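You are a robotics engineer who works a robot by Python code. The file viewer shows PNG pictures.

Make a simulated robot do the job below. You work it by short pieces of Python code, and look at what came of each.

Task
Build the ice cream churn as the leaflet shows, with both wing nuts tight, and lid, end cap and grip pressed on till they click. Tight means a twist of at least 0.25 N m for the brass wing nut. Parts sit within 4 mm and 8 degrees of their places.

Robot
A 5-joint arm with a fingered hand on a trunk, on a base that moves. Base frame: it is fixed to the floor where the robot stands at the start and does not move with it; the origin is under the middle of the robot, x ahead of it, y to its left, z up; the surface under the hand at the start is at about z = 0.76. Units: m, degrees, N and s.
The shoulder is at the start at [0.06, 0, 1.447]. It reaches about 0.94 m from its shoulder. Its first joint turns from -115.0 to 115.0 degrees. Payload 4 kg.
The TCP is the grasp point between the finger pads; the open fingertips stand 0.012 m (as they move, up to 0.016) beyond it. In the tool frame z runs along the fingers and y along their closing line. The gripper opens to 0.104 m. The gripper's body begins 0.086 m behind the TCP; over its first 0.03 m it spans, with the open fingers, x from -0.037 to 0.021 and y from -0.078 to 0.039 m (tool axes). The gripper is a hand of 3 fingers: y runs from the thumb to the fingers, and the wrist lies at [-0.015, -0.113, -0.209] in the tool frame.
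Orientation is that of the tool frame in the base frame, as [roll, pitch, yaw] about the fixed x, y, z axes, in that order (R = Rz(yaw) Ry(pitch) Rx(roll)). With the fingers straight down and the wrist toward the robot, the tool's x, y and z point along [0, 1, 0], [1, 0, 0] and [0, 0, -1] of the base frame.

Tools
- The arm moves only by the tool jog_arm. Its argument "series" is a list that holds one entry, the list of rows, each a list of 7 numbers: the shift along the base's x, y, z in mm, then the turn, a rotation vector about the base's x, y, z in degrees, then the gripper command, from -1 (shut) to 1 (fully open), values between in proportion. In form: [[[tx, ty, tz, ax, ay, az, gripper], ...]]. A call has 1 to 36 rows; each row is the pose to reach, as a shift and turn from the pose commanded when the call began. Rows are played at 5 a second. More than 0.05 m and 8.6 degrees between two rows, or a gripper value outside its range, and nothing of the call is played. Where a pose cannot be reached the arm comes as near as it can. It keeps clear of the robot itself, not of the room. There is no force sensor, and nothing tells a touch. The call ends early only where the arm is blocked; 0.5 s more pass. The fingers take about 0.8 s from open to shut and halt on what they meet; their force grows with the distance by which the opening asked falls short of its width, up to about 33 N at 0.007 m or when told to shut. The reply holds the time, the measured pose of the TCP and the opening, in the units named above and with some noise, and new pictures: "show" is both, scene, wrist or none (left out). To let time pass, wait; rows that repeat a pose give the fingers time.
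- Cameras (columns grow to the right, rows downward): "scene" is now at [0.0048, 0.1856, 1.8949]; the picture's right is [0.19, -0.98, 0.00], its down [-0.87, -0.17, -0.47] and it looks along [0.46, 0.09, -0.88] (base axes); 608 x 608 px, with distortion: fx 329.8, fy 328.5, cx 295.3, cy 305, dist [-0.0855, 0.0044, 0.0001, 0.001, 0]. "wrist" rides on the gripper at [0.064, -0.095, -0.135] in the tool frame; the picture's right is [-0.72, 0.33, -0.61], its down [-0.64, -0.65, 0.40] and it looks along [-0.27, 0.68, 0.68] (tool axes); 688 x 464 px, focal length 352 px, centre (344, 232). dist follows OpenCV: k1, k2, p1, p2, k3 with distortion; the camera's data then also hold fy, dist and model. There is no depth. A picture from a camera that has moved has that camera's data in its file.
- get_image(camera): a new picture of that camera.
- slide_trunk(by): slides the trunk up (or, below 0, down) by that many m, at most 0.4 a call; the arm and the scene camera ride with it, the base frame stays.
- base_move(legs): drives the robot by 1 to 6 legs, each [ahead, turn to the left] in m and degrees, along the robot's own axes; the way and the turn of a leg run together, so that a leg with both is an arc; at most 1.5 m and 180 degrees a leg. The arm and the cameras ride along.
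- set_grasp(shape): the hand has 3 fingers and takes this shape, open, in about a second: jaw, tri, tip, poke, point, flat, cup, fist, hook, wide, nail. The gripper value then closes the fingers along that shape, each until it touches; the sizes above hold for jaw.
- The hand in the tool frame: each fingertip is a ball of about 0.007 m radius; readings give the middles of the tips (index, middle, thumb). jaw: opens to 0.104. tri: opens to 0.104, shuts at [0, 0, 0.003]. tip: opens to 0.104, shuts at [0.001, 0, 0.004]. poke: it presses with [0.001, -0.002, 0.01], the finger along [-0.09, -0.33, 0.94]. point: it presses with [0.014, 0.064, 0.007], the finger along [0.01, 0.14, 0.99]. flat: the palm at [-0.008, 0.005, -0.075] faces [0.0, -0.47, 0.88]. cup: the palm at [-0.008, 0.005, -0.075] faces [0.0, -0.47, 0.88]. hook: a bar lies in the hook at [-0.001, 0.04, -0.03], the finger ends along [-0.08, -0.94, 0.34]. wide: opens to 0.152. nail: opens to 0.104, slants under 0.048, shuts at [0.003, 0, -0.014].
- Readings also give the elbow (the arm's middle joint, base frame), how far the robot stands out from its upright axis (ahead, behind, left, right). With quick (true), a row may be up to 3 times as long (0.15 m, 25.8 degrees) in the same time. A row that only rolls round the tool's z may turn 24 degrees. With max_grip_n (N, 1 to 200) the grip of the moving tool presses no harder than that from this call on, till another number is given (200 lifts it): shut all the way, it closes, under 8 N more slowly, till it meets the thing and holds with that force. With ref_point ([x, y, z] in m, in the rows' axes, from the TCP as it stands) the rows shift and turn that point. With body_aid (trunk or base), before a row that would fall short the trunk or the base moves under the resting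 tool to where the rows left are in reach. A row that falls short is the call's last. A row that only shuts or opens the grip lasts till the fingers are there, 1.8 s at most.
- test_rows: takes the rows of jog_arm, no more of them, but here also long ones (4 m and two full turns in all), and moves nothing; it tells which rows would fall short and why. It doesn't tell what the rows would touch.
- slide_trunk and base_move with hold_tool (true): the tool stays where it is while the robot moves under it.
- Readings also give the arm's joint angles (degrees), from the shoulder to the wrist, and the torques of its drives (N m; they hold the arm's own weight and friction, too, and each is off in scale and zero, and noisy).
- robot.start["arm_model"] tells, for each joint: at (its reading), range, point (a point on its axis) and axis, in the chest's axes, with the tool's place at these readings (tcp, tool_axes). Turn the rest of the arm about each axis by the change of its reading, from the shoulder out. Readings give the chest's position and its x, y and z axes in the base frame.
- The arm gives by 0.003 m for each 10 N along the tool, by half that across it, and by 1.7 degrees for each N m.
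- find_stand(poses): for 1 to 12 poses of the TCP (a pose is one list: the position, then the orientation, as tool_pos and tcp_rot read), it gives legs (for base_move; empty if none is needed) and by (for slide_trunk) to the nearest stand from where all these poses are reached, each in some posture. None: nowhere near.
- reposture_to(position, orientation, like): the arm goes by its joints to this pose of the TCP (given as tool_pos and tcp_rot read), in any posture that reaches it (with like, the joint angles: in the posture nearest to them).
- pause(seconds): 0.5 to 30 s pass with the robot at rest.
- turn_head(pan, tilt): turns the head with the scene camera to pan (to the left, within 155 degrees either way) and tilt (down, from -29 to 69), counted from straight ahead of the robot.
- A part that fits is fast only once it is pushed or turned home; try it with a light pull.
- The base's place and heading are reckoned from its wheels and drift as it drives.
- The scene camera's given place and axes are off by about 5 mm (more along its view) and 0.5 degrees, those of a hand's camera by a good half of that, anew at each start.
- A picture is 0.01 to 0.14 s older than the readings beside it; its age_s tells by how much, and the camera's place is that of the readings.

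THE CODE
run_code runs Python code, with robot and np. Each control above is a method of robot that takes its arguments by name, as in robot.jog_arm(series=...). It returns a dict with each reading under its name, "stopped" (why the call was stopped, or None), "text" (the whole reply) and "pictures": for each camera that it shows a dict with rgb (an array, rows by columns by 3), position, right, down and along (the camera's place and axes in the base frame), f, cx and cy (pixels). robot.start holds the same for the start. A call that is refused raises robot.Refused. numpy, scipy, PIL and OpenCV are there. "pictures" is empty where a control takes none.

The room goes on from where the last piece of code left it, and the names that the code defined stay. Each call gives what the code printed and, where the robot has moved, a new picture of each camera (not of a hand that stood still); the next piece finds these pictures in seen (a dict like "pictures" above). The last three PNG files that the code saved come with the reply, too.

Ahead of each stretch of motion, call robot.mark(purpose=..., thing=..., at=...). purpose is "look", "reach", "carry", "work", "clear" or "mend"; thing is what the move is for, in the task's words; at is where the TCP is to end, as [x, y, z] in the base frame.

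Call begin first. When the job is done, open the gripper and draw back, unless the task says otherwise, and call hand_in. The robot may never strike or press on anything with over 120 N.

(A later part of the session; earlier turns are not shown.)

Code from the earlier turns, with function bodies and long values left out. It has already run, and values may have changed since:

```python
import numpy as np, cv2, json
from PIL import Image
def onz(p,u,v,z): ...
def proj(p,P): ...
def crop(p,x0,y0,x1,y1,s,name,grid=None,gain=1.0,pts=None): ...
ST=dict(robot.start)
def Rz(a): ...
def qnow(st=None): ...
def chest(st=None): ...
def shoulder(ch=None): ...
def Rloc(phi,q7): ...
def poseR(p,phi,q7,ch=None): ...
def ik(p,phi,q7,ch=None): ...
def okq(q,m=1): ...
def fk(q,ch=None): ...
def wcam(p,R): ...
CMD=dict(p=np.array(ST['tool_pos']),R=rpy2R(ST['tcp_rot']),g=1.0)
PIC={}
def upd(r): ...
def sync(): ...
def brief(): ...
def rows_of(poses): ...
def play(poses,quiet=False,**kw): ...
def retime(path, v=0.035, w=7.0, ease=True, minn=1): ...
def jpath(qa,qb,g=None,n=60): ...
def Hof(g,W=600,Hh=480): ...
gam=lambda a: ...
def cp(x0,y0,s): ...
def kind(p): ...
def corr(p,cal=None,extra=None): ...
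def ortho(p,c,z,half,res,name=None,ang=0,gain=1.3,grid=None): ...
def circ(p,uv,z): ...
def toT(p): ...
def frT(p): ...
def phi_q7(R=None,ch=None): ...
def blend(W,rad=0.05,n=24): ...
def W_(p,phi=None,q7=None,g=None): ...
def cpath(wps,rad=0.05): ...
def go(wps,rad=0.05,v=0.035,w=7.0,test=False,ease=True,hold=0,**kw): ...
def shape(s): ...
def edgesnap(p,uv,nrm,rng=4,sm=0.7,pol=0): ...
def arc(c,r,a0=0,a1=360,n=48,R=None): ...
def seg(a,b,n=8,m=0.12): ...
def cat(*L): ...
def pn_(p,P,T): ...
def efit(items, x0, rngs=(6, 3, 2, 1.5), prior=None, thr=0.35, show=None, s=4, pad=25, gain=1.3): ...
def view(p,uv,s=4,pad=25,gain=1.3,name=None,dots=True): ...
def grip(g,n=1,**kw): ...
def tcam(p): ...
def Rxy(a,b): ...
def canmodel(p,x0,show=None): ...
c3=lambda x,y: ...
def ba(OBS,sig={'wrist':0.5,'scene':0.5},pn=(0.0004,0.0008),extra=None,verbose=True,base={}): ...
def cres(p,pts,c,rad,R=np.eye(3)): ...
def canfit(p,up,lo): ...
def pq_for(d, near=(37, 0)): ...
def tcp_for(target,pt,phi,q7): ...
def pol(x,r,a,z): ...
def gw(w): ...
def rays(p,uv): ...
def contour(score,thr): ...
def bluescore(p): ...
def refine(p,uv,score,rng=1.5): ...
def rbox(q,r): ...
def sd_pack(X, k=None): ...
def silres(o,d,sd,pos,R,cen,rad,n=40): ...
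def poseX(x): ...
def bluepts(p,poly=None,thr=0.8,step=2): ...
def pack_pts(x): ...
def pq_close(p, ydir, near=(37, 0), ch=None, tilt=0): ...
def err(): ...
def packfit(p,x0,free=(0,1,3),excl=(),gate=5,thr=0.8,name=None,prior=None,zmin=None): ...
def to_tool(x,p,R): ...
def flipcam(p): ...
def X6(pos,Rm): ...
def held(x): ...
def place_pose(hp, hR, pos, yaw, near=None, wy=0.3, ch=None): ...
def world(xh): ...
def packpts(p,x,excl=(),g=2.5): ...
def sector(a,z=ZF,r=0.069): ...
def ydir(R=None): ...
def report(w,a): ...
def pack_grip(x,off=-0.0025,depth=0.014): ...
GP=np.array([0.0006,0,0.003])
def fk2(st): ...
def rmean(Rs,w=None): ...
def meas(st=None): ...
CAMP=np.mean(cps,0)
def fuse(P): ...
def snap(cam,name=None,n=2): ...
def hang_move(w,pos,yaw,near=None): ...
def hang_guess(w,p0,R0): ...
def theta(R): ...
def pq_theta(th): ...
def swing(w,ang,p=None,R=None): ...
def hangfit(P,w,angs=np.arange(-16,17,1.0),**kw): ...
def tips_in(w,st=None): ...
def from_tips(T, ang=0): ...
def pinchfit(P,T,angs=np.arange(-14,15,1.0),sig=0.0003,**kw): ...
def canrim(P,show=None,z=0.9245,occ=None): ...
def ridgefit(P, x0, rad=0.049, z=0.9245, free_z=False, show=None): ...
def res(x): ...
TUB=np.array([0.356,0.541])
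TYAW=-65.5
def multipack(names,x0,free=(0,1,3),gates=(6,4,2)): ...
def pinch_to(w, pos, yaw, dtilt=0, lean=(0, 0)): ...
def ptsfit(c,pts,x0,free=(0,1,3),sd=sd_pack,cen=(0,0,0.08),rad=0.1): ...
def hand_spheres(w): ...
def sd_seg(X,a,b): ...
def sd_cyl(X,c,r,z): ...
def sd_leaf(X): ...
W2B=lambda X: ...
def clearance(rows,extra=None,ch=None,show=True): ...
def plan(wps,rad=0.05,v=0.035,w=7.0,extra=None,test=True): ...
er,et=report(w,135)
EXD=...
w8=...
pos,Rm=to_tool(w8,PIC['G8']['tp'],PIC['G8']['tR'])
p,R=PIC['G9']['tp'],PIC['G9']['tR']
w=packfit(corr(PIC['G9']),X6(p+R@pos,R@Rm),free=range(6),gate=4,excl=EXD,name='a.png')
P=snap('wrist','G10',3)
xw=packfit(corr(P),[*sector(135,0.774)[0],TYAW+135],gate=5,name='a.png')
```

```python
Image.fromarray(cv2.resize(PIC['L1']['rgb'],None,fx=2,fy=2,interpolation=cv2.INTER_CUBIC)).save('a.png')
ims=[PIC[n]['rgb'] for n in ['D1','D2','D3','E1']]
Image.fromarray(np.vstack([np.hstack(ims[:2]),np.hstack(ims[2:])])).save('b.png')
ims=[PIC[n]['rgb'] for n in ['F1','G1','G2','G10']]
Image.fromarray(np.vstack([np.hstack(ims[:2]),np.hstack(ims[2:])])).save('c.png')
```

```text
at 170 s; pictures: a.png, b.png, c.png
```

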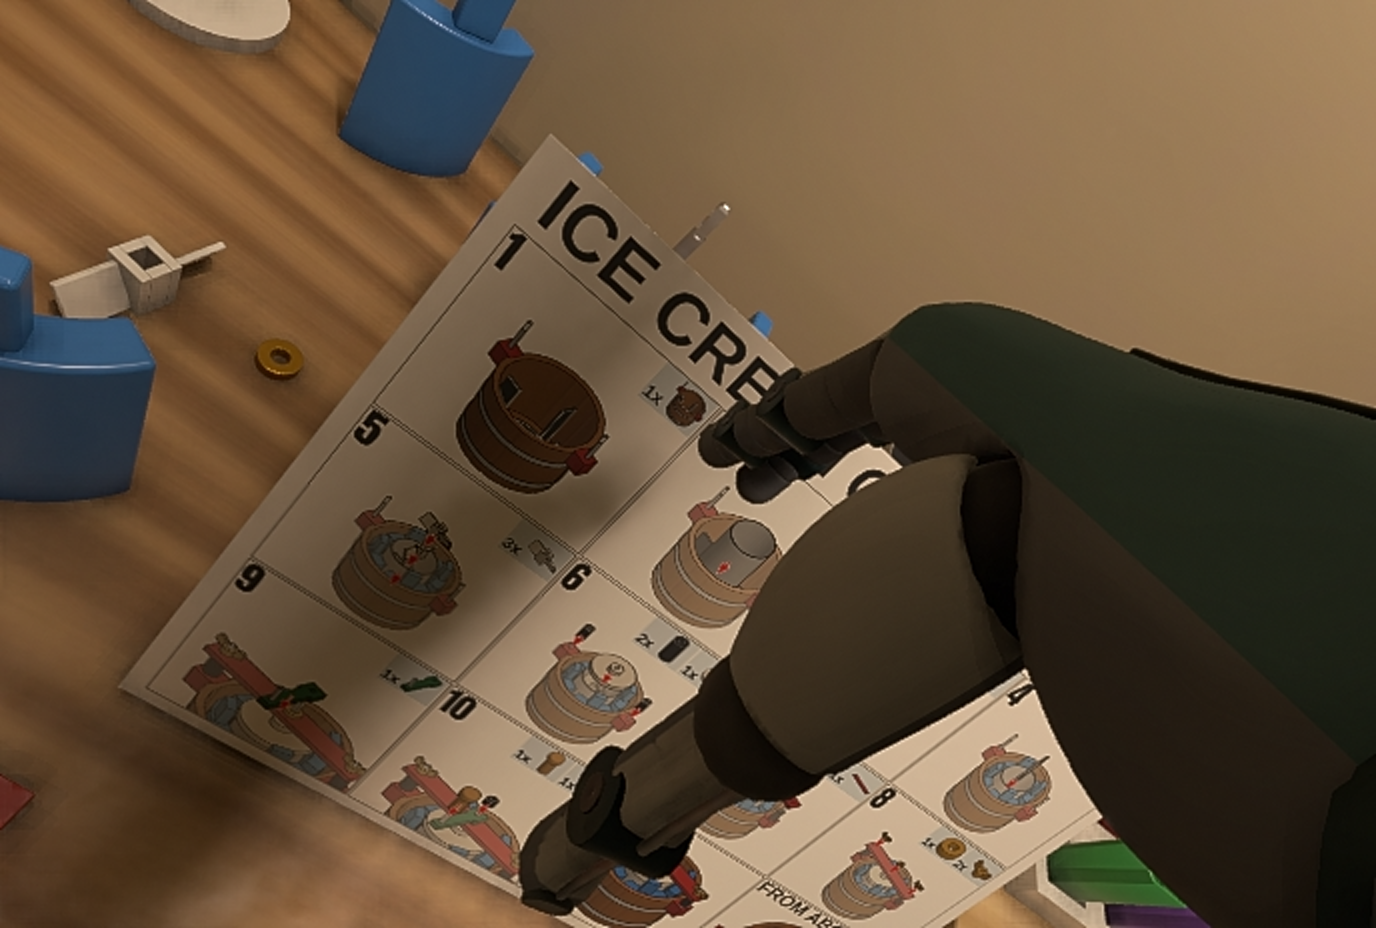

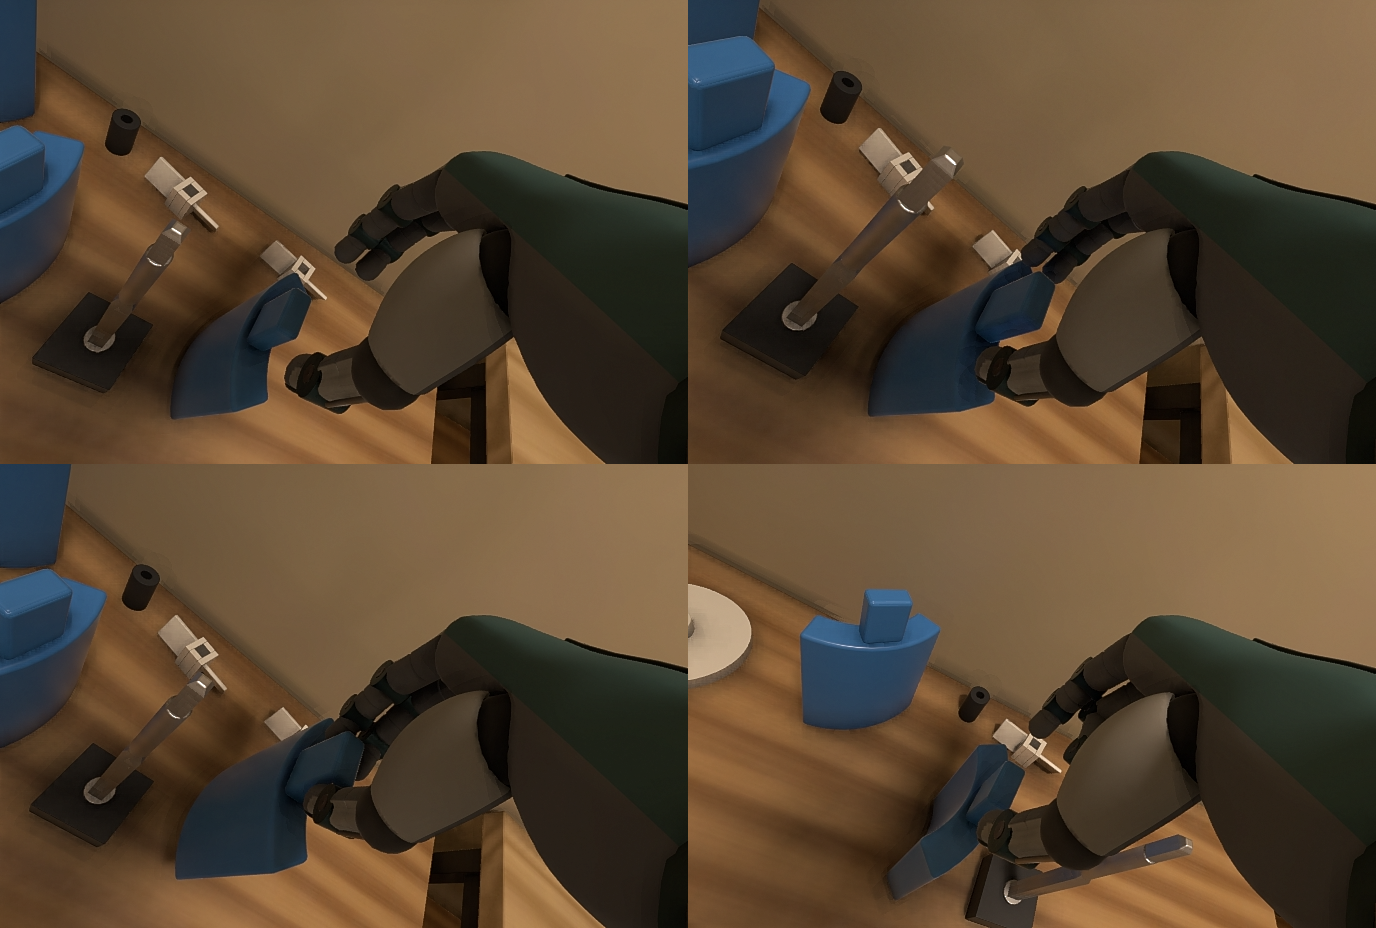

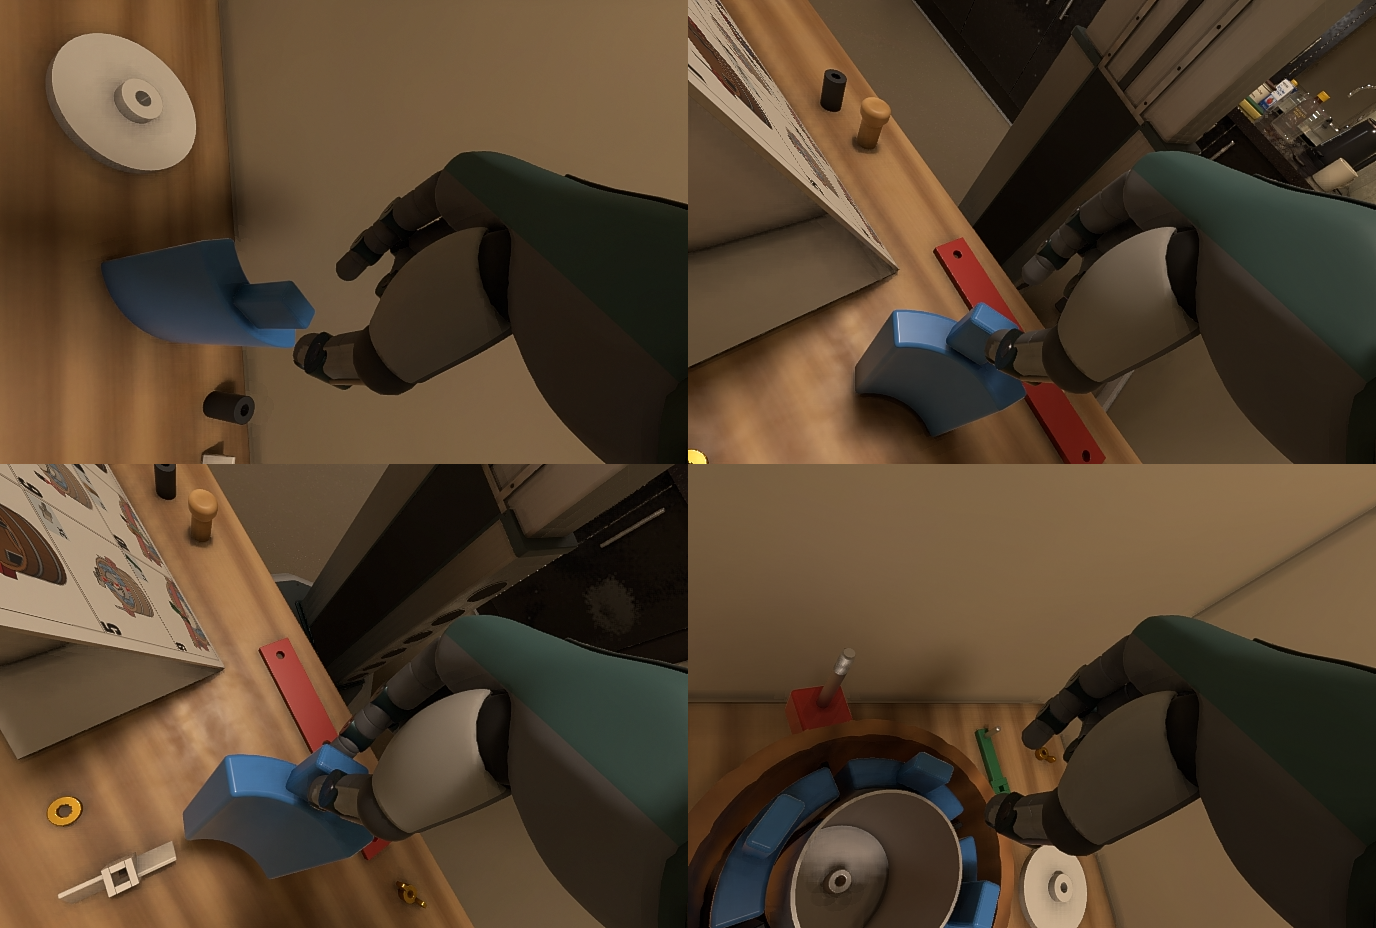

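```python
a=crop(PIC['D2'],60,130,290,350,5,'a.png',grid=10,gain=1.5)
ims=[]
for n in ['G10','G7','E3','E7','G8','G9','F7','F6','E6']:
    c=corr(PIC[n]);uv=proj(c,[0.357,0.5405,0.802])[0];print(n,uv,c['position'])
    if 40<uv[0]<648 and 40<uv[1]<430:
        x0,y0=int(uv[0])-32,int(uv[1])-32
        im=crop(c,x0,y0,x0+64,y0+64,6,None,grid=10,gain=1.6,pts=[uv]);cv2.putText(im,n,(150,370),0,0.8,(255,255,0),2);ims.append(im)
while len(ims)%3: ims.append(ims[0]*0)
Image.fromarray(np.vstack([np.hstack(ims[i:i+3]) for i in range(0,len(ims),3)])).save('b.png')
print({k:v for k,v in ST.items()})
```

```text
G10 [151.3887 417.7141] [0.2783 0.5316 1.1683]
G7 [ 76.0039 448.6879] [0.2669 0.5404 1.2245]
E3 [ 64.8652 304.578 ] [0.2979 0.4624 1.2146]
E7 [109.236  280.9261] [0.2957 0.4589 1.1001]
G8 [146.1378 457.1198] [0.2666 0.5503 1.0687]
G9 [158.9251 438.1723] [0.2677 0.5519 1.069 ]
F7 [215.4232 292.5183] [0.2146 0.408  1.1081]
F6 [247.3997 277.8587] [0.2153 0.4084 1.0547]
E6 [128.165  269.5456] [0.2976 0.4599 1.0564]
{'stopped': None, 'text': 'clock: 0.0\ntool_pos: [0.2765, 0.1694, 1.0199]\ntcp_rot: [-180.0, -0.2, 124.5]\nwidth: 0.1036\nshape: jaw\nfingertips: [[0.0063, 0.0583, 0.0034], [-0.011, 0.059, 0.0034], [-0.0004, -0.0591, 0.0019]]\njoint angles: [-34.9, 67.3, 0.0, 146.5, 0.0, -70.8, 0.4]\njoint torques: [0.19, -13.2, 0.09, 3.72, 0.07, -0.71, -0.03]\nelbow: [0.3292, 0.1863, 1.5433]\ntrunk travel left (down, up): [-0.96, 0.03]\nrobot x, y, heading: [-0.0012, -0.0011, -0.0]\nstands out: [0.412, 0.286, 0.326, 0.326]\nchest position: [-0.0003, -0.0002, 1.447]\nchest axes: [[1.0, 0.0, 0.0], [0.0, 1.0, -0.0002], [0.0, 0.0002, 1.0]]\nhead pan, tilt: [10.8, 62.1]', 'clock': 170.3, 'tool_pos': [0.3851, 0.5785, 1.0341], 'tcp_rot': [179.9, -0.1, 149.3], 'width': 0.0274, 'shape': 'tip',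 'fingertips': [[-0.0005, 0.0232, 0.0049], [-0.0089, -0.0035, -0.0474], [0.0002, -0.0227, 0.0035]], 'joint angles': [-59.4, 70.5, 0.0, 77.9, 0.0, -5.5, 0.2], 'joint torques': [0.11, -21.09, 0.03, -4.18, 0.02, -0.7, -0.01], 'elbow': [0.2291, 0.2875, 1.5237], 'trunk travel left (down, up)': [-0.96, 0.03], 'robot x, y, heading': [-0.0012, -0.0011, -0.0], 'stands out': [0.425, 0.286, 0.625, 0.326], 'chest position': [-0.0001, 0.0008, 1.4475], 'chest axes': [[1.0, 0.0, 0.0], [0.0, 1.0, -0.0002], [0.0, 0.0002, 1.0]], 'head pan, tilt': [10.8, 62.1], 'pictures': {'scene': {'position': array([0.0048, 0.1856, 1.8949]), 'right': array([ 0.188 , -0.9822,  0.0002]), 'down': array([-0.8676, -0.1662, -0.4686]), 'along': array([ 0.4603,  0.088 , -0.8834]), 'f': 329.8, 'cx': 295.3, 'cy': 305.0, 'fy': 328.5, 'dist': array([-0.0855,  0.0044,  0.0001,  0.001 ,  0.    ]), 'model': 'radial', 'age_s': 0.056, 'rgb': array([[[135, 103,  69],
        [134, 104,  68],
        [135, 105,  70],
        ...,
        [148, 116,  80],
        [151, 118,  82],
        [153, 120,  83]],

       [[137, 105,  70],
        [135, 104,  69],
        [135, 104,  69],
        ...,
        [137, 107,  73],
        [142, 111,  75],
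        [144, 112,  76]],

       [[135, 104,  68],
        [136, 104,  69],
        [135, 102,  68],
        ...,
        [126,  97,  65],
        [135, 106,  73],
        [136, 106,  72]],

       ...,

       [[ 84,  63,  40],
        [ 85,  65,  42],
        [ 85,  64,  41],
        ...,
        [ 68,  51,  33],
        [ 69,  51,  33],
        [ 69,  51,  33]],

       [[ 84,  63,  40],
        [ 84,  64,  41],
        [ 84,  64,  40],
        ...,
        [ 69,  51,  33],
        [ 68,  50,  33],
        [ 69,  51,  34]],

       [[ 83,  63,  40],
        [ 84,  65,  41],
        [ 85,  65,  41],
        ...,
        [ 68,  51,  33],
        [ 68,  50,  33],
        [ 67,  49,  32]]], shape=(608, 608, 3), dtype=uint8)}, 'wrist': {'position': array([0.1613, 0.1692, 1.1542]), 'right': array([ 0.6788, -0.4097,  0.6095]), 'down': array([-0.1765, -0.8966, -0.4061]), 'along': array([ 0.7129,  0.1681, -0.6809]), 'f': 352.2, 'cx': 344.0, 'cy': 232.0, 'age_s': 0.031, 'rgb': array([[[113,  72,  38],
        [114,  73,  40],
        [111,  71,  37],
        ...,
        [160, 129,  90],
        [161, 129,  90],
        [161, 131,  92]],

       [[113,  72,  38],
        [113,  72,  39],
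        [114,  73,  40],
        ...,
        [160, 128,  90],
        [161, 129,  90],
        [161, 129,  91]],

       [[113,  73,  38],
        [114,  73,  39],
        [113,  72,  38],
        ...,
        [159, 128,  89],
        [160, 128,  90],
        [160, 127,  90]],

       ...,

       [[ 57,  51,  43],
        [ 58,  52,  44],
        [ 62,  55,  48],
        ...,
        [  3,   3,   1],
        [  5,   4,   2],
        [ 11,  10,   7]],

       [[ 57,  51,  43],
        [ 58,  51,  43],
        [ 60,  53,  45],
        ...,
        [  3,   3,   1],
        [  5,   5,   3],
        [ 10,   9,   6]],

       [[ 55,  48,  39],
        [ 59,  52,  44],
        [ 59,  51,  43],
        ...,
        [  3,   4,   1],
        [  5,   5,   2],
        [ 12,  12,   8]]], shape=(464, 688, 3), dtype=uint8)}}, 'arm_model': {'at': [-34.88, 67.29, 0.0, 146.55, 0.0, -70.84, 0.42], 'range': [[-112.0, 112.0], [-18.0, 155.0], [0.0, 0.0], [2.0, 147.0], [0.0, 0.0], [-115.0, 115.0], [-172.0, 172.0]], 'point': [[0.06, -0.0002, -0.0999], [0.06, -0.0002, 0.0001], [0.137, 0.0535, 0.0394], [0.3286, 0.187, 0.0967], [0.3022, 0.1687, -0.0184], [0.1921, 0.0919, -0.2187], [0.2267, 0.116, -0.2746]], 'axis': [[0.0, 0.0002, -1.0], [-0.5719, 0.8203, 0.0001], [0.0, 0.0, 0.0], [-0.5719, 0.8203, 0.0001], [0.0, 0.0, 0.0], [-0.5719, 0.8203, 0.0001], [0.4937, 0.3443, -0.7985]], 'slides': [False, False, False, False, False, False, False], 'tcp': [0.2765, 0.1695, -0.4279], 'tool_axes': [[-0.5671, 0.8236, 0.0045], [0.8236, 0.5671, 0.0002], [-0.0025, 0.0038, -1.0]]}, "joints allow a turn about the tool's z of": [0.0, 0.0]}
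at 170 s; pictures: a.png, b.png
```

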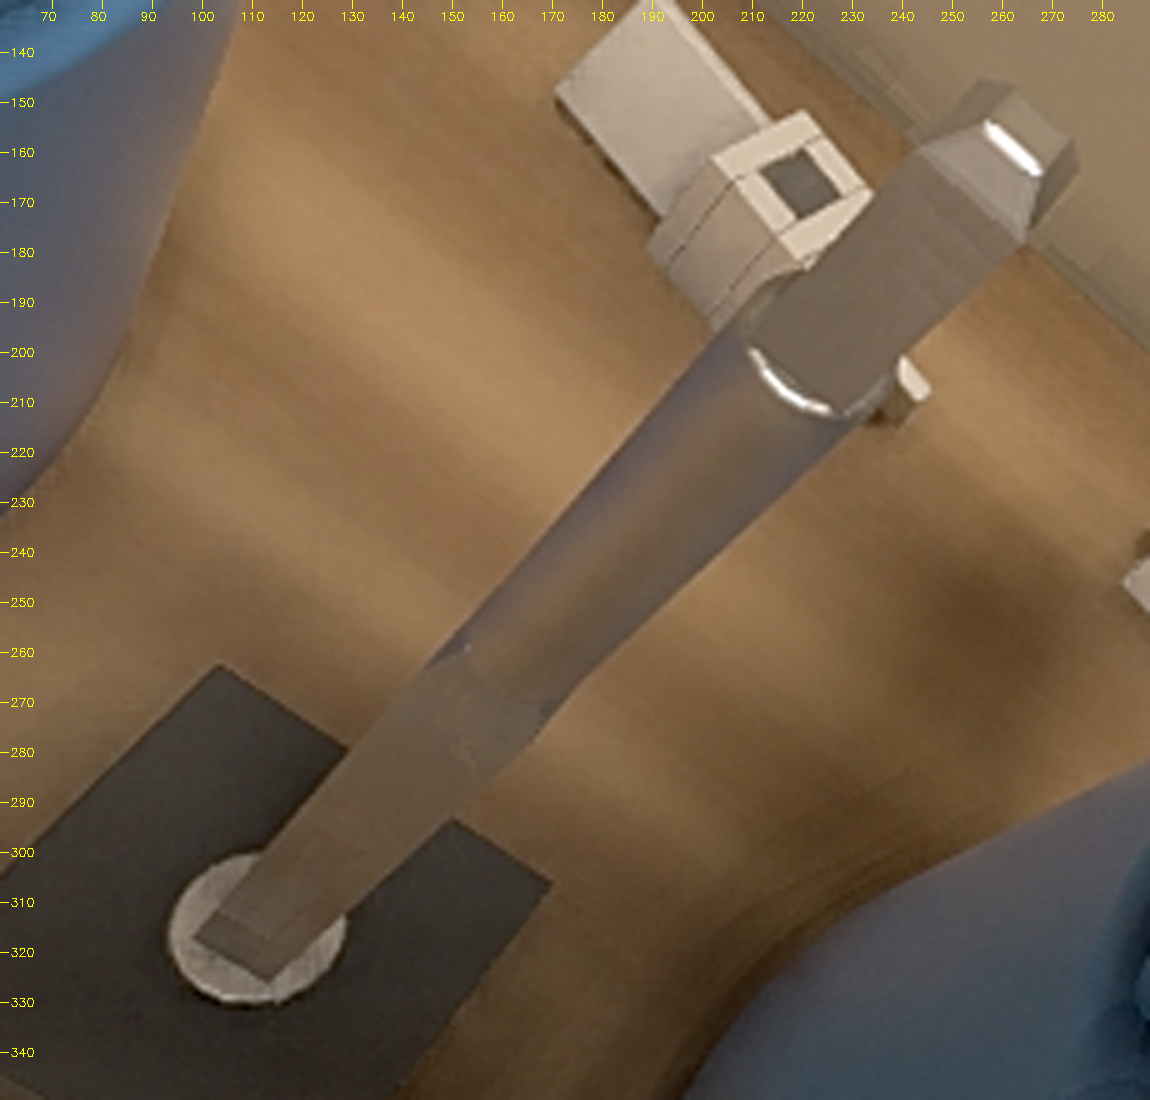

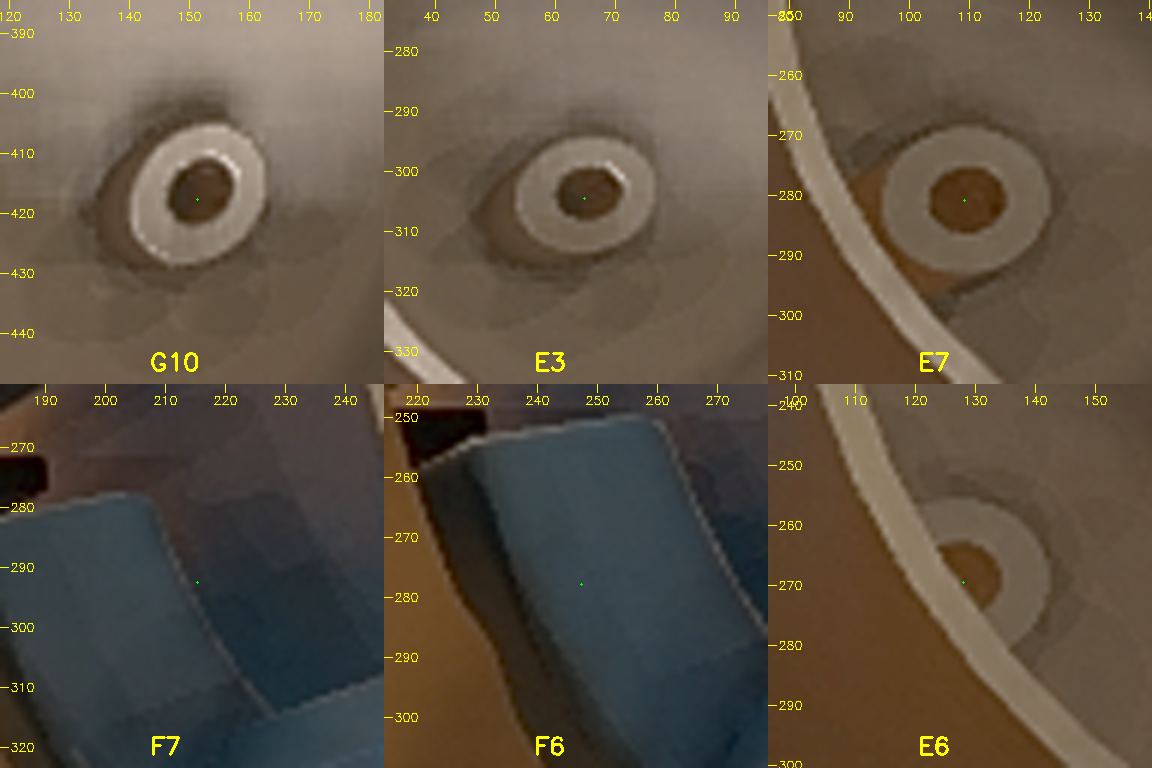

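```python
it=[]
for n in ['G10','E3','E7']:
    c=corr(PIC[n])
    it+=[(c,lambda x:arc(x[:3],x[3],n=32)),(c,lambda x:arc(x[:3],x[4],n=40))]
xs=efit(it,[0.357,0.5405,0.803,0.0045,0.010],rngs=(2.5,1.5,1.2),show='a.png',s=8,pad=12,gain=1.6)
for n in ['G10','E3','E7']:
    c=corr(PIC[n]);x=efit([(c,lambda x:arc([x[0],x[1],xs[2]],xs[3],n=32)),(c,lambda x:arc([x[0],x[1],xs[2]],xs[4],n=40))],xs[:2],rngs=(1.5,1.2));ridgefit(PIC[n],TUB)
def sq(c,h,yaw):
    return [np.array(c)+Rz(yaw)@[a*h,b*h,0] for a,b in[(1,1),(-1,1),(-1,-1),(1,-1)]]
# corners of the small top square and of its foot in D2
f=cp(60,130,5)
c=corr(PIC['D2'])
print('top', [onz(c,*f(*q),0.982) for q in [(985,122),(1040,175),(1078,142),(1012,88)]])
it=[]
for n in ['D1','D2','D3','E1']:
    it+=[(corr(PIC[n]),lambda x:arc(x[:3],x[3],60,300,n=32))]
xc=efit(it,[0.606,0.1515,0.792,0.0095],rngs=(3,1.5,1.2),show='b.png',s=6,pad=12,gain=1.6)
for ps in [-10,-20,-30,-36.7,46]:
    ph,q7=pq_close([0.357,0.5405,0.95],61.2+ps,near=(45,-ps));R=poseR([0.357,0.5405,0.95],ph,q7)[0];print(ps,ph,q7,'down in tool',R.T@[0,0,-1],'cam',R@CAMP)
```

```text
fit [0.3576 0.5413 0.8001 0.0042 0.0089] sd [0.0001 0.0001 0.0004 0.     0.0001] med px 0.17 n 216
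fit [0.3577 0.5414] sd [0.0001 0.0001] med px 0.12 n 72
can rim [0.3573 0.5409 0.9245] n 78 med 0.15
fit [0.3575 0.5416] sd [0.0001 0.0001] med px 0.09 n 72
can rim [0.3572 0.5409 0.9245] n 120 med 0.06
fit [0.3577 0.5412] sd [0.0001 0.0001] med px 0.11 n 72
can rim [0.3575 0.5403 0.9245] n 120 med 0.23
top [array([0.6028, 0.1527, 0.982 ]), array([0.6034, 0.1492, 0.982 ]), array([0.6069, 0.1496, 0.982 ]), array([0.6057, 0.1534, 0.982 ])]
fit [0.6068 0.1518 0.794  0.009 ] sd [0.0001 0.0001 0.0003 0.0001] med px 0.21 n 127
-10 37.425075004175866 10.051687369836186 down in tool [-0.1062  0.      0.9943] cam [-0.0983 -0.043   0.1413]
-20 39.10801837962559 22.03383634525194 down in tool [-0.2368  0.      0.9716] cam [-0.0917 -0.0396  0.1466]
-30 42.46394465649663 34.571649404217 down in tool [-0.3832 -0.      0.9237] cam [-0.0853 -0.0427  0.1496]
-36.7 46.11838584765563 43.55323704930249 down in tool [-0.4968 -0.      0.8679] cam [-0.0818 -0.0497  0.1494]
46 56.596489856388835 -60.21275911937194 down in tool [ 0.7245 -0.      0.6893] cam [-0.1079 -0.1329  0.0465]
at 170 s; pictures: a.png, b.png
```

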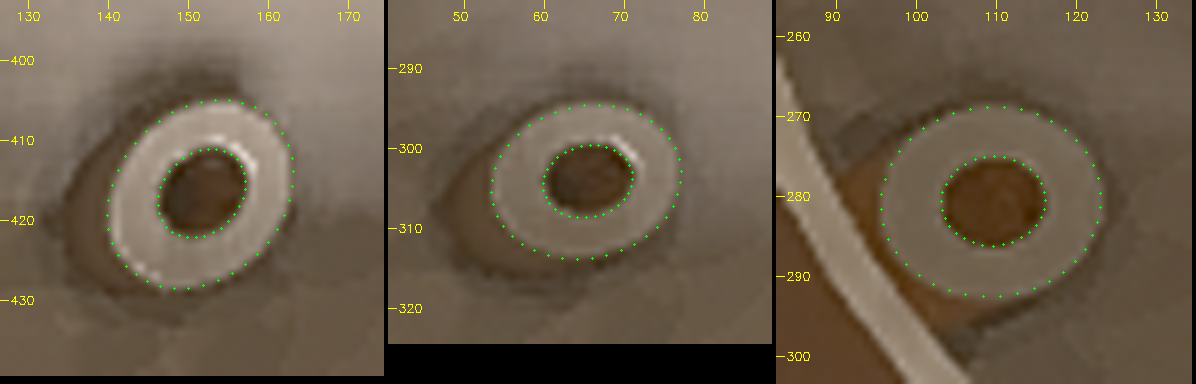

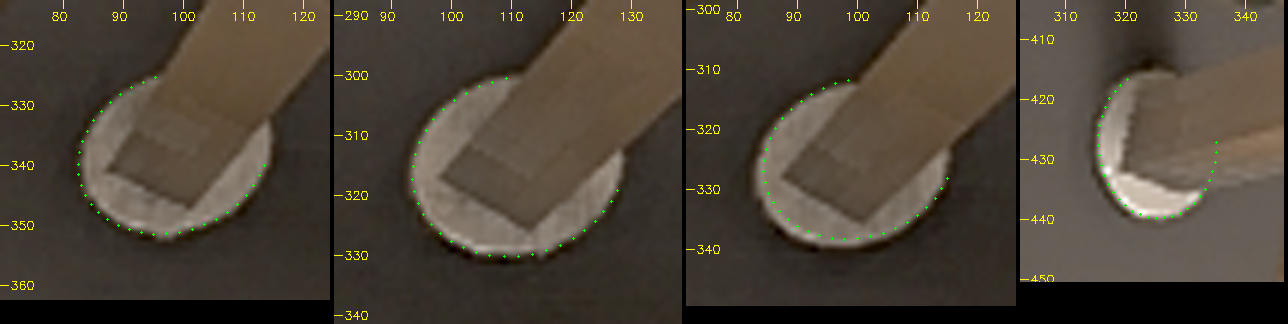

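```python
SOCK=np.array([0.3576,0.5413,0.800])
SH=np.array([0.605,0.1513,0.967])
ph,q7=pq_close(SH,12.5,tilt=-3);print(ph,q7)
pg=tcp_for(SH,GP,ph,q7);pa=pg+[0,0,0.035]
wps=[W_(np.array([0.50,0.46,1.06])),W_(np.array([0.60,0.22,1.05]),ph,q7,gw(0.028)),W_(pa)]
rows=plan(wps,rad=0.08,v=0.04)
print(CMD['g'],gw(0.028))
```

```text
40.00938635100724 1.6305758329427498
{'shaft': (19, 13, 8)}
14 rows; every row is in reach
-0.423076923076923 -0.46153846153846145
at 170 s; pictures: scene, wrist
```

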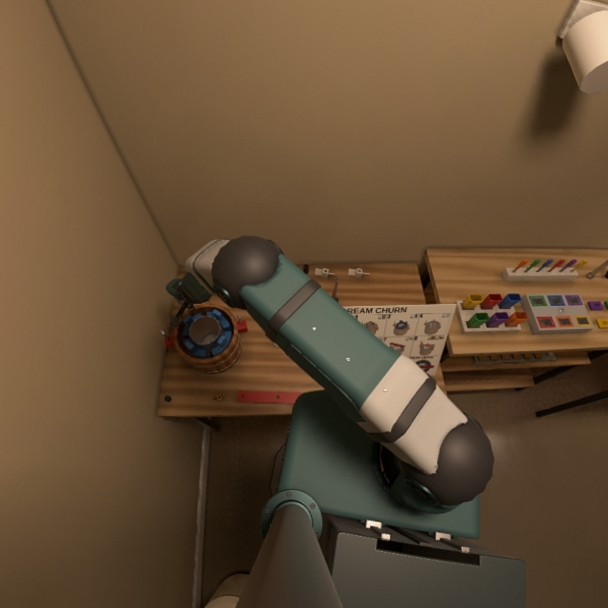

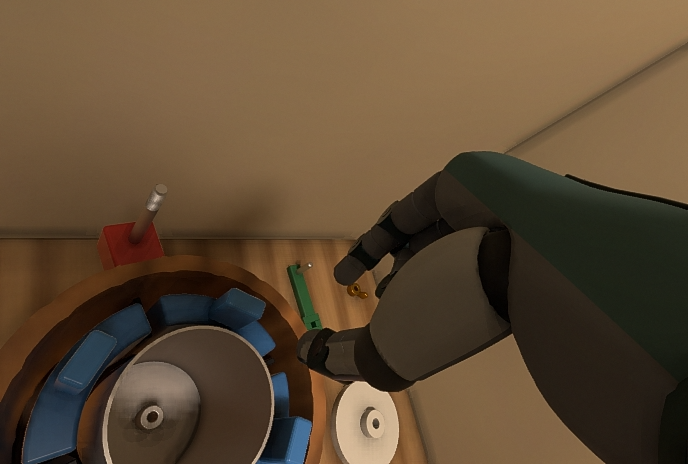

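```python
robot.mark(purpose='reach',thing='shaft',at=pg.tolist())
wps=[W_(np.array([0.50,0.46,1.06])),W_(np.array([0.60,0.22,1.05]),ph,q7,gw(0.026)),W_(pa)]
go(wps,rad=0.08,v=0.04)
P=snap('wrist','H1');c=corr(P)
uv=proj(c,[[0.605,0.1513,0.982],[0.605,0.1513,0.956],[0.6068,0.1518,0.794]]);print(uv,ST['fingertips'])
crop(P,200,230,400,400,6,'a.png',grid=10,gain=1.5,pts=uv);
```

```text
t 173.7 tcp [0.6036 0.1514 1.0022] err mm [-1.4  0.8 -2.8] rot [ 0.1 -0.1 -0. ] w 0.0242 q [-13.9  67.3 100.4 -27.8   1.8] phi 40.1 tq [  0.94 -19.64  -1.76  -0.76  -0.01] ch [-0.0002, 0.0002, 1.4469] stop None
[[316.1663 312.883 ]
 [291.027  326.2853]
 [196.967  375.0415]] [[0.0007, 0.0205, 0.0053], [-0.0089, -0.0035, -0.0474], [0.0002, -0.0221, 0.0028]]
at 174 s; pictures: scene, wrist, a.png
```

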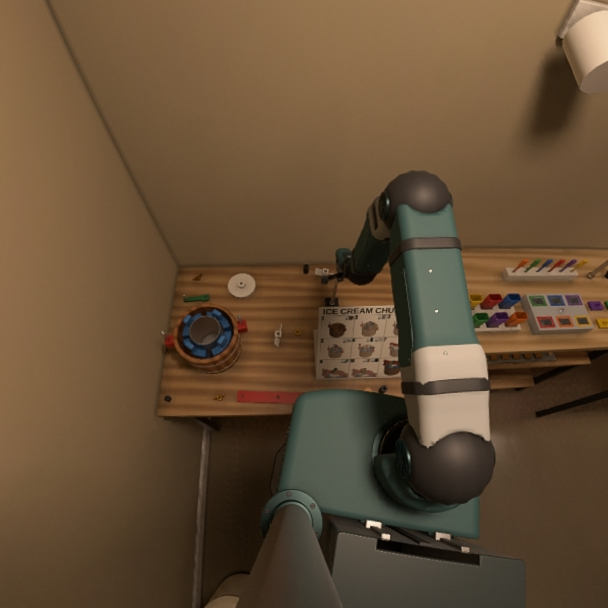

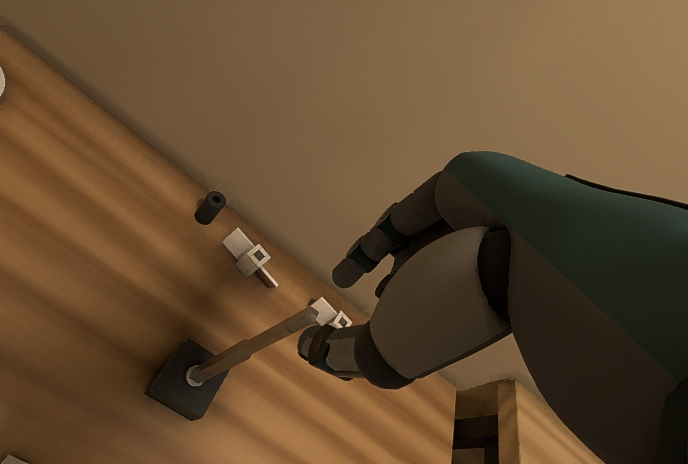

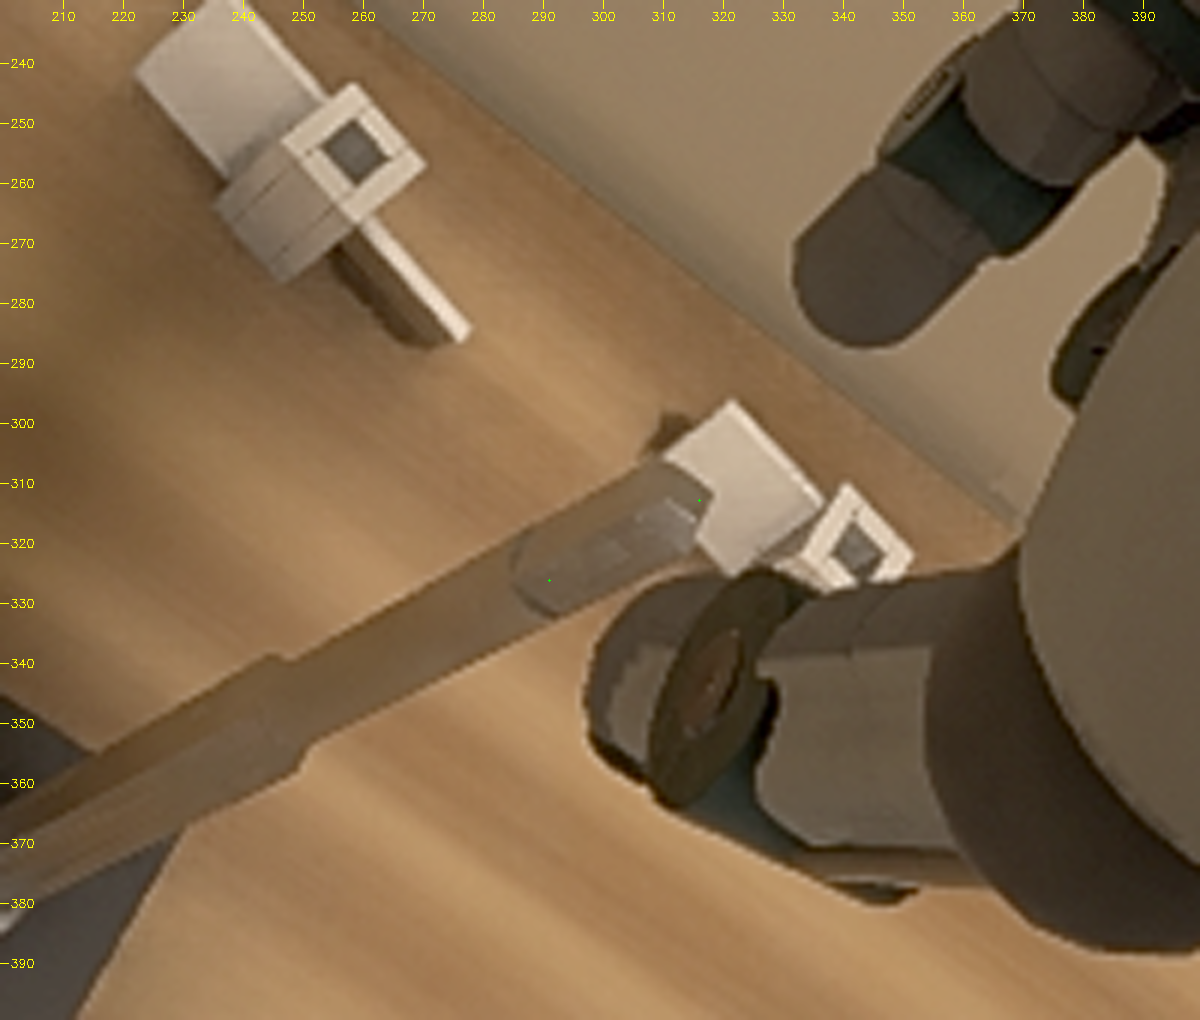

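```python
def cylsil(c,pos,R,r,z0,z1,n=8,sides=(1,-1)):
    a=R[:,2];v=c['position']-pos;v=v-a*(v@a);d=np.linalg.norm(v);e=v/d;t=np.cross(a,e);s=r/d
    return cat(*[seg(pos+a*z0+r*(s*e+k*np.sqrt(1-s*s)*t),pos+a*z1+r*(s*e+k*np.sqrt(1-s*s)*t),n,0) for k in sides])
def sqsil(c,pos,R,h,z0,z1,n=8,rr=0.0005):
    a=R[:,2];v=c['position']-pos;v=v-a*(v@a);e=v/np.linalg.norm(v);t=np.cross(a,e)
    C=np.array([R@[i*(h-rr),j*(h-rr),0] for i in(1,-1) for j in(1,-1)]);w=(C@t)/(np.linalg.norm(v)-C@e)
    return cat(*[seg(pos+a*z0+C[k]+s*rr*t,pos+a*z1+C[k]+s*rr*t,n,0) for k,s in((w.argmax(),1),(w.argmin(),-1))])
def shaft_items(c,un,parts='cqrt'):
    L=[]
    if 'c' in parts: L.append((c,lambda x:(lambda pos,R,d:(lambda az:arc(pos,0.009,az-125,az+125,n=28,R=R))(np.degrees(np.arctan2(*(R.T@(c['position']-pos))[[1,0]]))//5*5))(*un(x))))
    if 'q' in parts: L.append((c,lambda x:(lambda pos,R,d:sqsil(c,pos,R,d[0],0.03,0.095,12))(*un(x))))
    if 'r' in parts: L.append((c,lambda x:(lambda pos,R,d:cylsil(c,pos,R,d[1],0.118,0.155,10))(*un(x))))
    if 't' in parts: L.append((c,lambda x:(lambda pos,R,d:sqsil(c,pos,R,d[2],0.168,0.178,4))(*un(x))))
    return L
un=lambda x:(*poseX(x[:6]),x[6:9])
it=[]
for n in ['D1','D2','H1','E1']: it+=shaft_items(corr(PIC[n]),un)
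x=efit(it,[0.6068,0.1518,0.794,12.5,0,-0.008,0.005,0.0048,0.0033],rngs=(3,2,1.5,1.2),show='a.png',s=3,pad=16,gain=1.6)
XS0=x.copy();pos,R=poseX(x[:6]);print('top',pos+R[:,2]*0.173)
c=corr(PIC['D2']);f=cp(60,130,5)
for nm,q,r in [('top front edge',(1012,148),0.0018),('taper foot',(970,195),0.0033),('shoulder',(790,397),0.0046)]:
    zs=np.linspace(0.14,0.2,601);U=proj(c,[pos+R@[-r,0,z] for z in zs]);d=np.linalg.norm(U-f(*q),axis=1);print(nm,zs[d.argmin()],d.min())
c=corr(PIC['H1']);f=cp(200,230,6)
for nm,q,r in [('sq top corner',(272,655),(0.005,0.005)),('sq top corner2',(300,768),(-0.005,-0.005)),('top',(713,495),(0.0018,-0.0018))]:
    zs=np.linspace(0.08,0.2,1201);U=proj(c,[pos+R@[*r,z] for z in zs]);d=np.linalg.norm(U-f(*q),axis=1);print(nm,zs[d.argmin()],d.min())
```

```text
fit [ 0.6069  0.1519  0.7936 13.0729  0.0021 -0.0038  0.0051  0.0047  0.0035] sd [0.0001 0.     0.0003 0.6173 0.0004 0.0007 0.     0.     0.    ] med px 0.18 n 319
top [0.6063 0.1515 0.9666]
top front edge 0.187 0.562069663599532
taper foot 0.1841 0.39335463990877473
shoulder 0.163 1.6366151882790378
sq top corner 0.1017 0.3733781209675372
sq top corner2 0.1028 0.8641502930395745
top 0.186 0.3311354645601839
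at 174 s; pictures: none, as the robot has not moved
```

```python
SD=XS0[6:9]
def shaftfit(c,x0,free,parts='cqrt',show=None,rngs=(3,2,1.5,1.2),s=3):
    x0=np.array(x0[:6],float);free=list(free)
    def full(y): x=x0.copy();x[free]=y;return x
    cs=c if isinstance(c,list) else [c]
    y=efit(sum([shaft_items(k,lambda y:(*poseX(full(y)),SD),parts) for k in cs],[]),x0[free],rngs=rngs,show=show,s=s,pad=16,gain=1.6);return full(y)
x=shaftfit(corr(PIC['H1']),XS0,(0,1));pos,R=poseX(x);tgt=pos+R[:,2]*0.1745;print(tgt)
P=PIC['H1'];pg=tcp_for(tgt,GP,ph,q7);d=pg-P['tp'];print('move',d)
go([CMD['p']+d],v=0.02)
P=snap('wrist','H2');c=corr(P)
x=shaftfit(c,XS0,(0,1),parts='cqr',show='a.png');pos,R=poseX(x);print('in tool',P['tR'].T@(pos+R[:,2]*0.1745-P['tp']),ST['fingertips'])
```

```text
fit [0.6066 0.1521] sd [0.0001 0.0001] med px 0.04 n 80
[0.606  0.1518 0.9681]
move [ 0.0023 -0.0003 -0.0313]
t 174.7 tcp [0.6078 0.1517 0.973 ] err mm [ 0.5  1.4 -0.7] rot [ 0.1 -0.  -0.1] w 0.0242 q [-13.8  72.2  96.1 -28.4   1.8] phi 40.1 tq [  0.26 -19.89  -1.26  -0.83   0.  ] ch [-0.0002, 0.0002, 1.4469] stop None
fit [0.6075 0.1518] sd [0.0001 0.0001] med px 0.05 n 72
in tool [-0.0001 -0.0011  0.0047] [[0.0007, 0.0205, 0.0053], [-0.0089, -0.0035, -0.0474], [0.0002, -0.0221, 0.0028]]
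at 175 s; pictures: scene, wrist, a.png
```

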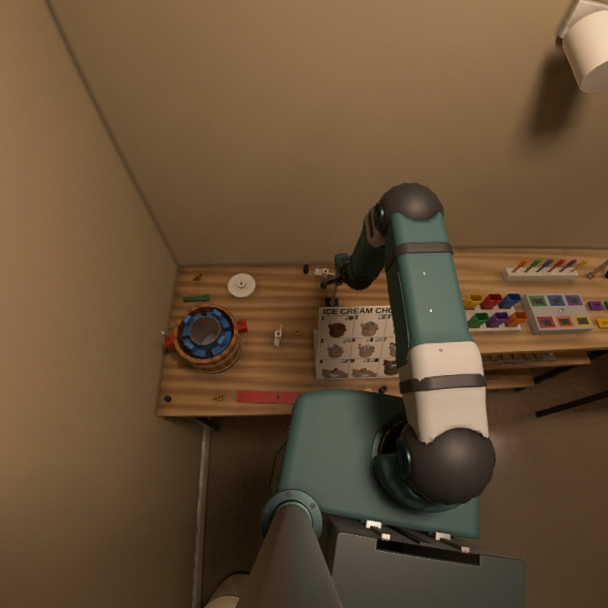

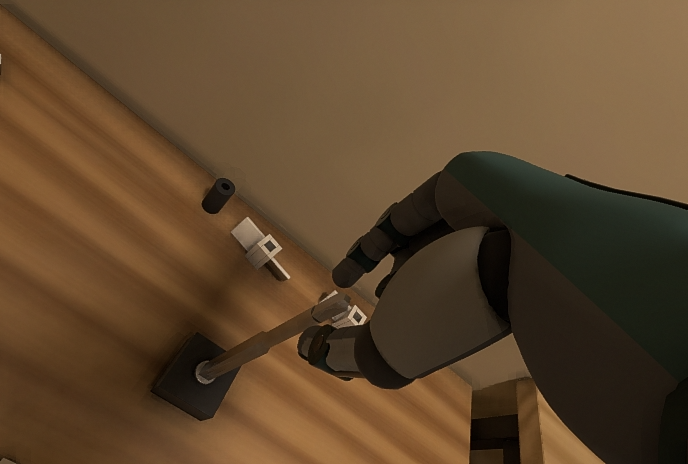

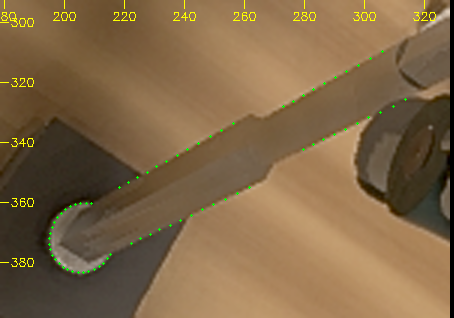

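```python
grip(-1,max_grip_n=7);print(ST['fingertips'])
P=snap('wrist','H3');c=corr(P);x=shaftfit(c,XS0,(0,1,4,5),parts='cqr',show='a.png');print(x)
```

```text
t 176.2 tcp [0.6072 0.1516 0.972 ] err mm [-0.1  1.2 -1.7] rot [ 0.   0.  -0.1] w 0.0044 q [-13.8  72.3  96.2 -28.5   1.8] phi 40.0 tq [  0.56 -19.75  -2.22  -0.93   0.01] ch [0.0001, 0.0003, 1.4468] stop None
[[0.0015, 0.0072, 0.0037], [-0.0091, -0.0037, -0.0496], [-0.0004, -0.0091, 0.0019]]
fit [ 0.6071  0.152   0.0021 -0.0204] sd [0.0001 0.0001 0.0037 0.0095] med px 0.07 n 72
[ 0.6071  0.152   0.7936 13.0729  0.0021 -0.0204]
at 176 s; pictures: scene, wrist, a.png
```

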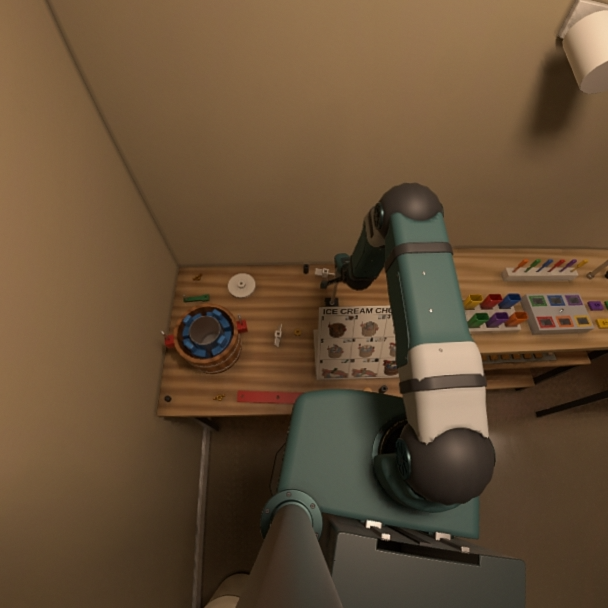

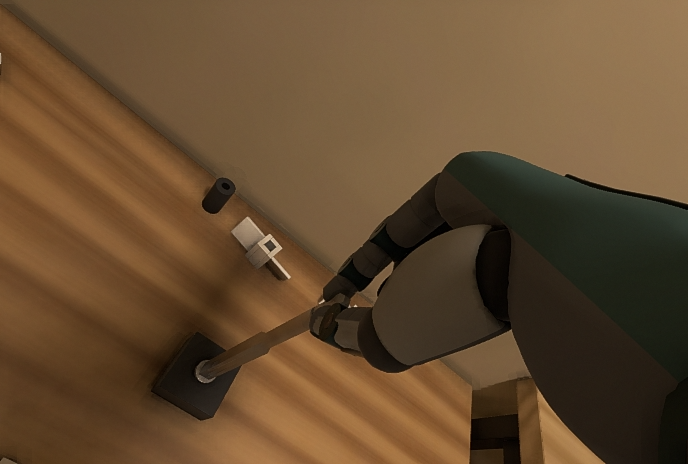

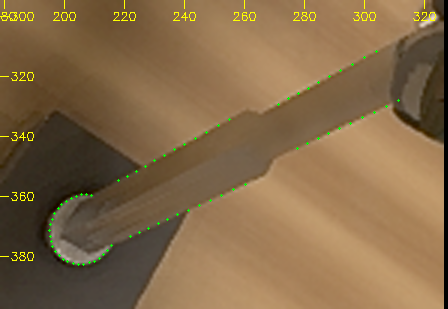

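```python
robot.mark(purpose='carry',thing='shaft',at=[0.3576,0.5413,0.982])
go([CMD['p']+[0,0,0.055]],v=0.014)
P=snap('wrist','H4');c=corr(P);print(ST['fingertips'])
crop(P,150,280,360,420,5,'a.png',grid=10,gain=1.6);
```

```text
t 177.7 tcp [0.606  0.151  1.0282] err mm [-1.2  0.7 -0.6] rot [ 0.1 -0.1  0. ] w 0.0001 q [-13.8  63.4 102.8 -26.3   1.8] phi 40.1 tq [  0.15 -19.26  -2.36  -0.89   0.  ] ch [-0.0001, 0.0002, 1.4468] stop None
[[0.0012, 0.0066, 0.005], [-0.0087, -0.0035, -0.058], [-0.0008, -0.0095, 0.003]]
at 178 s; pictures: scene, wrist, a.png
```

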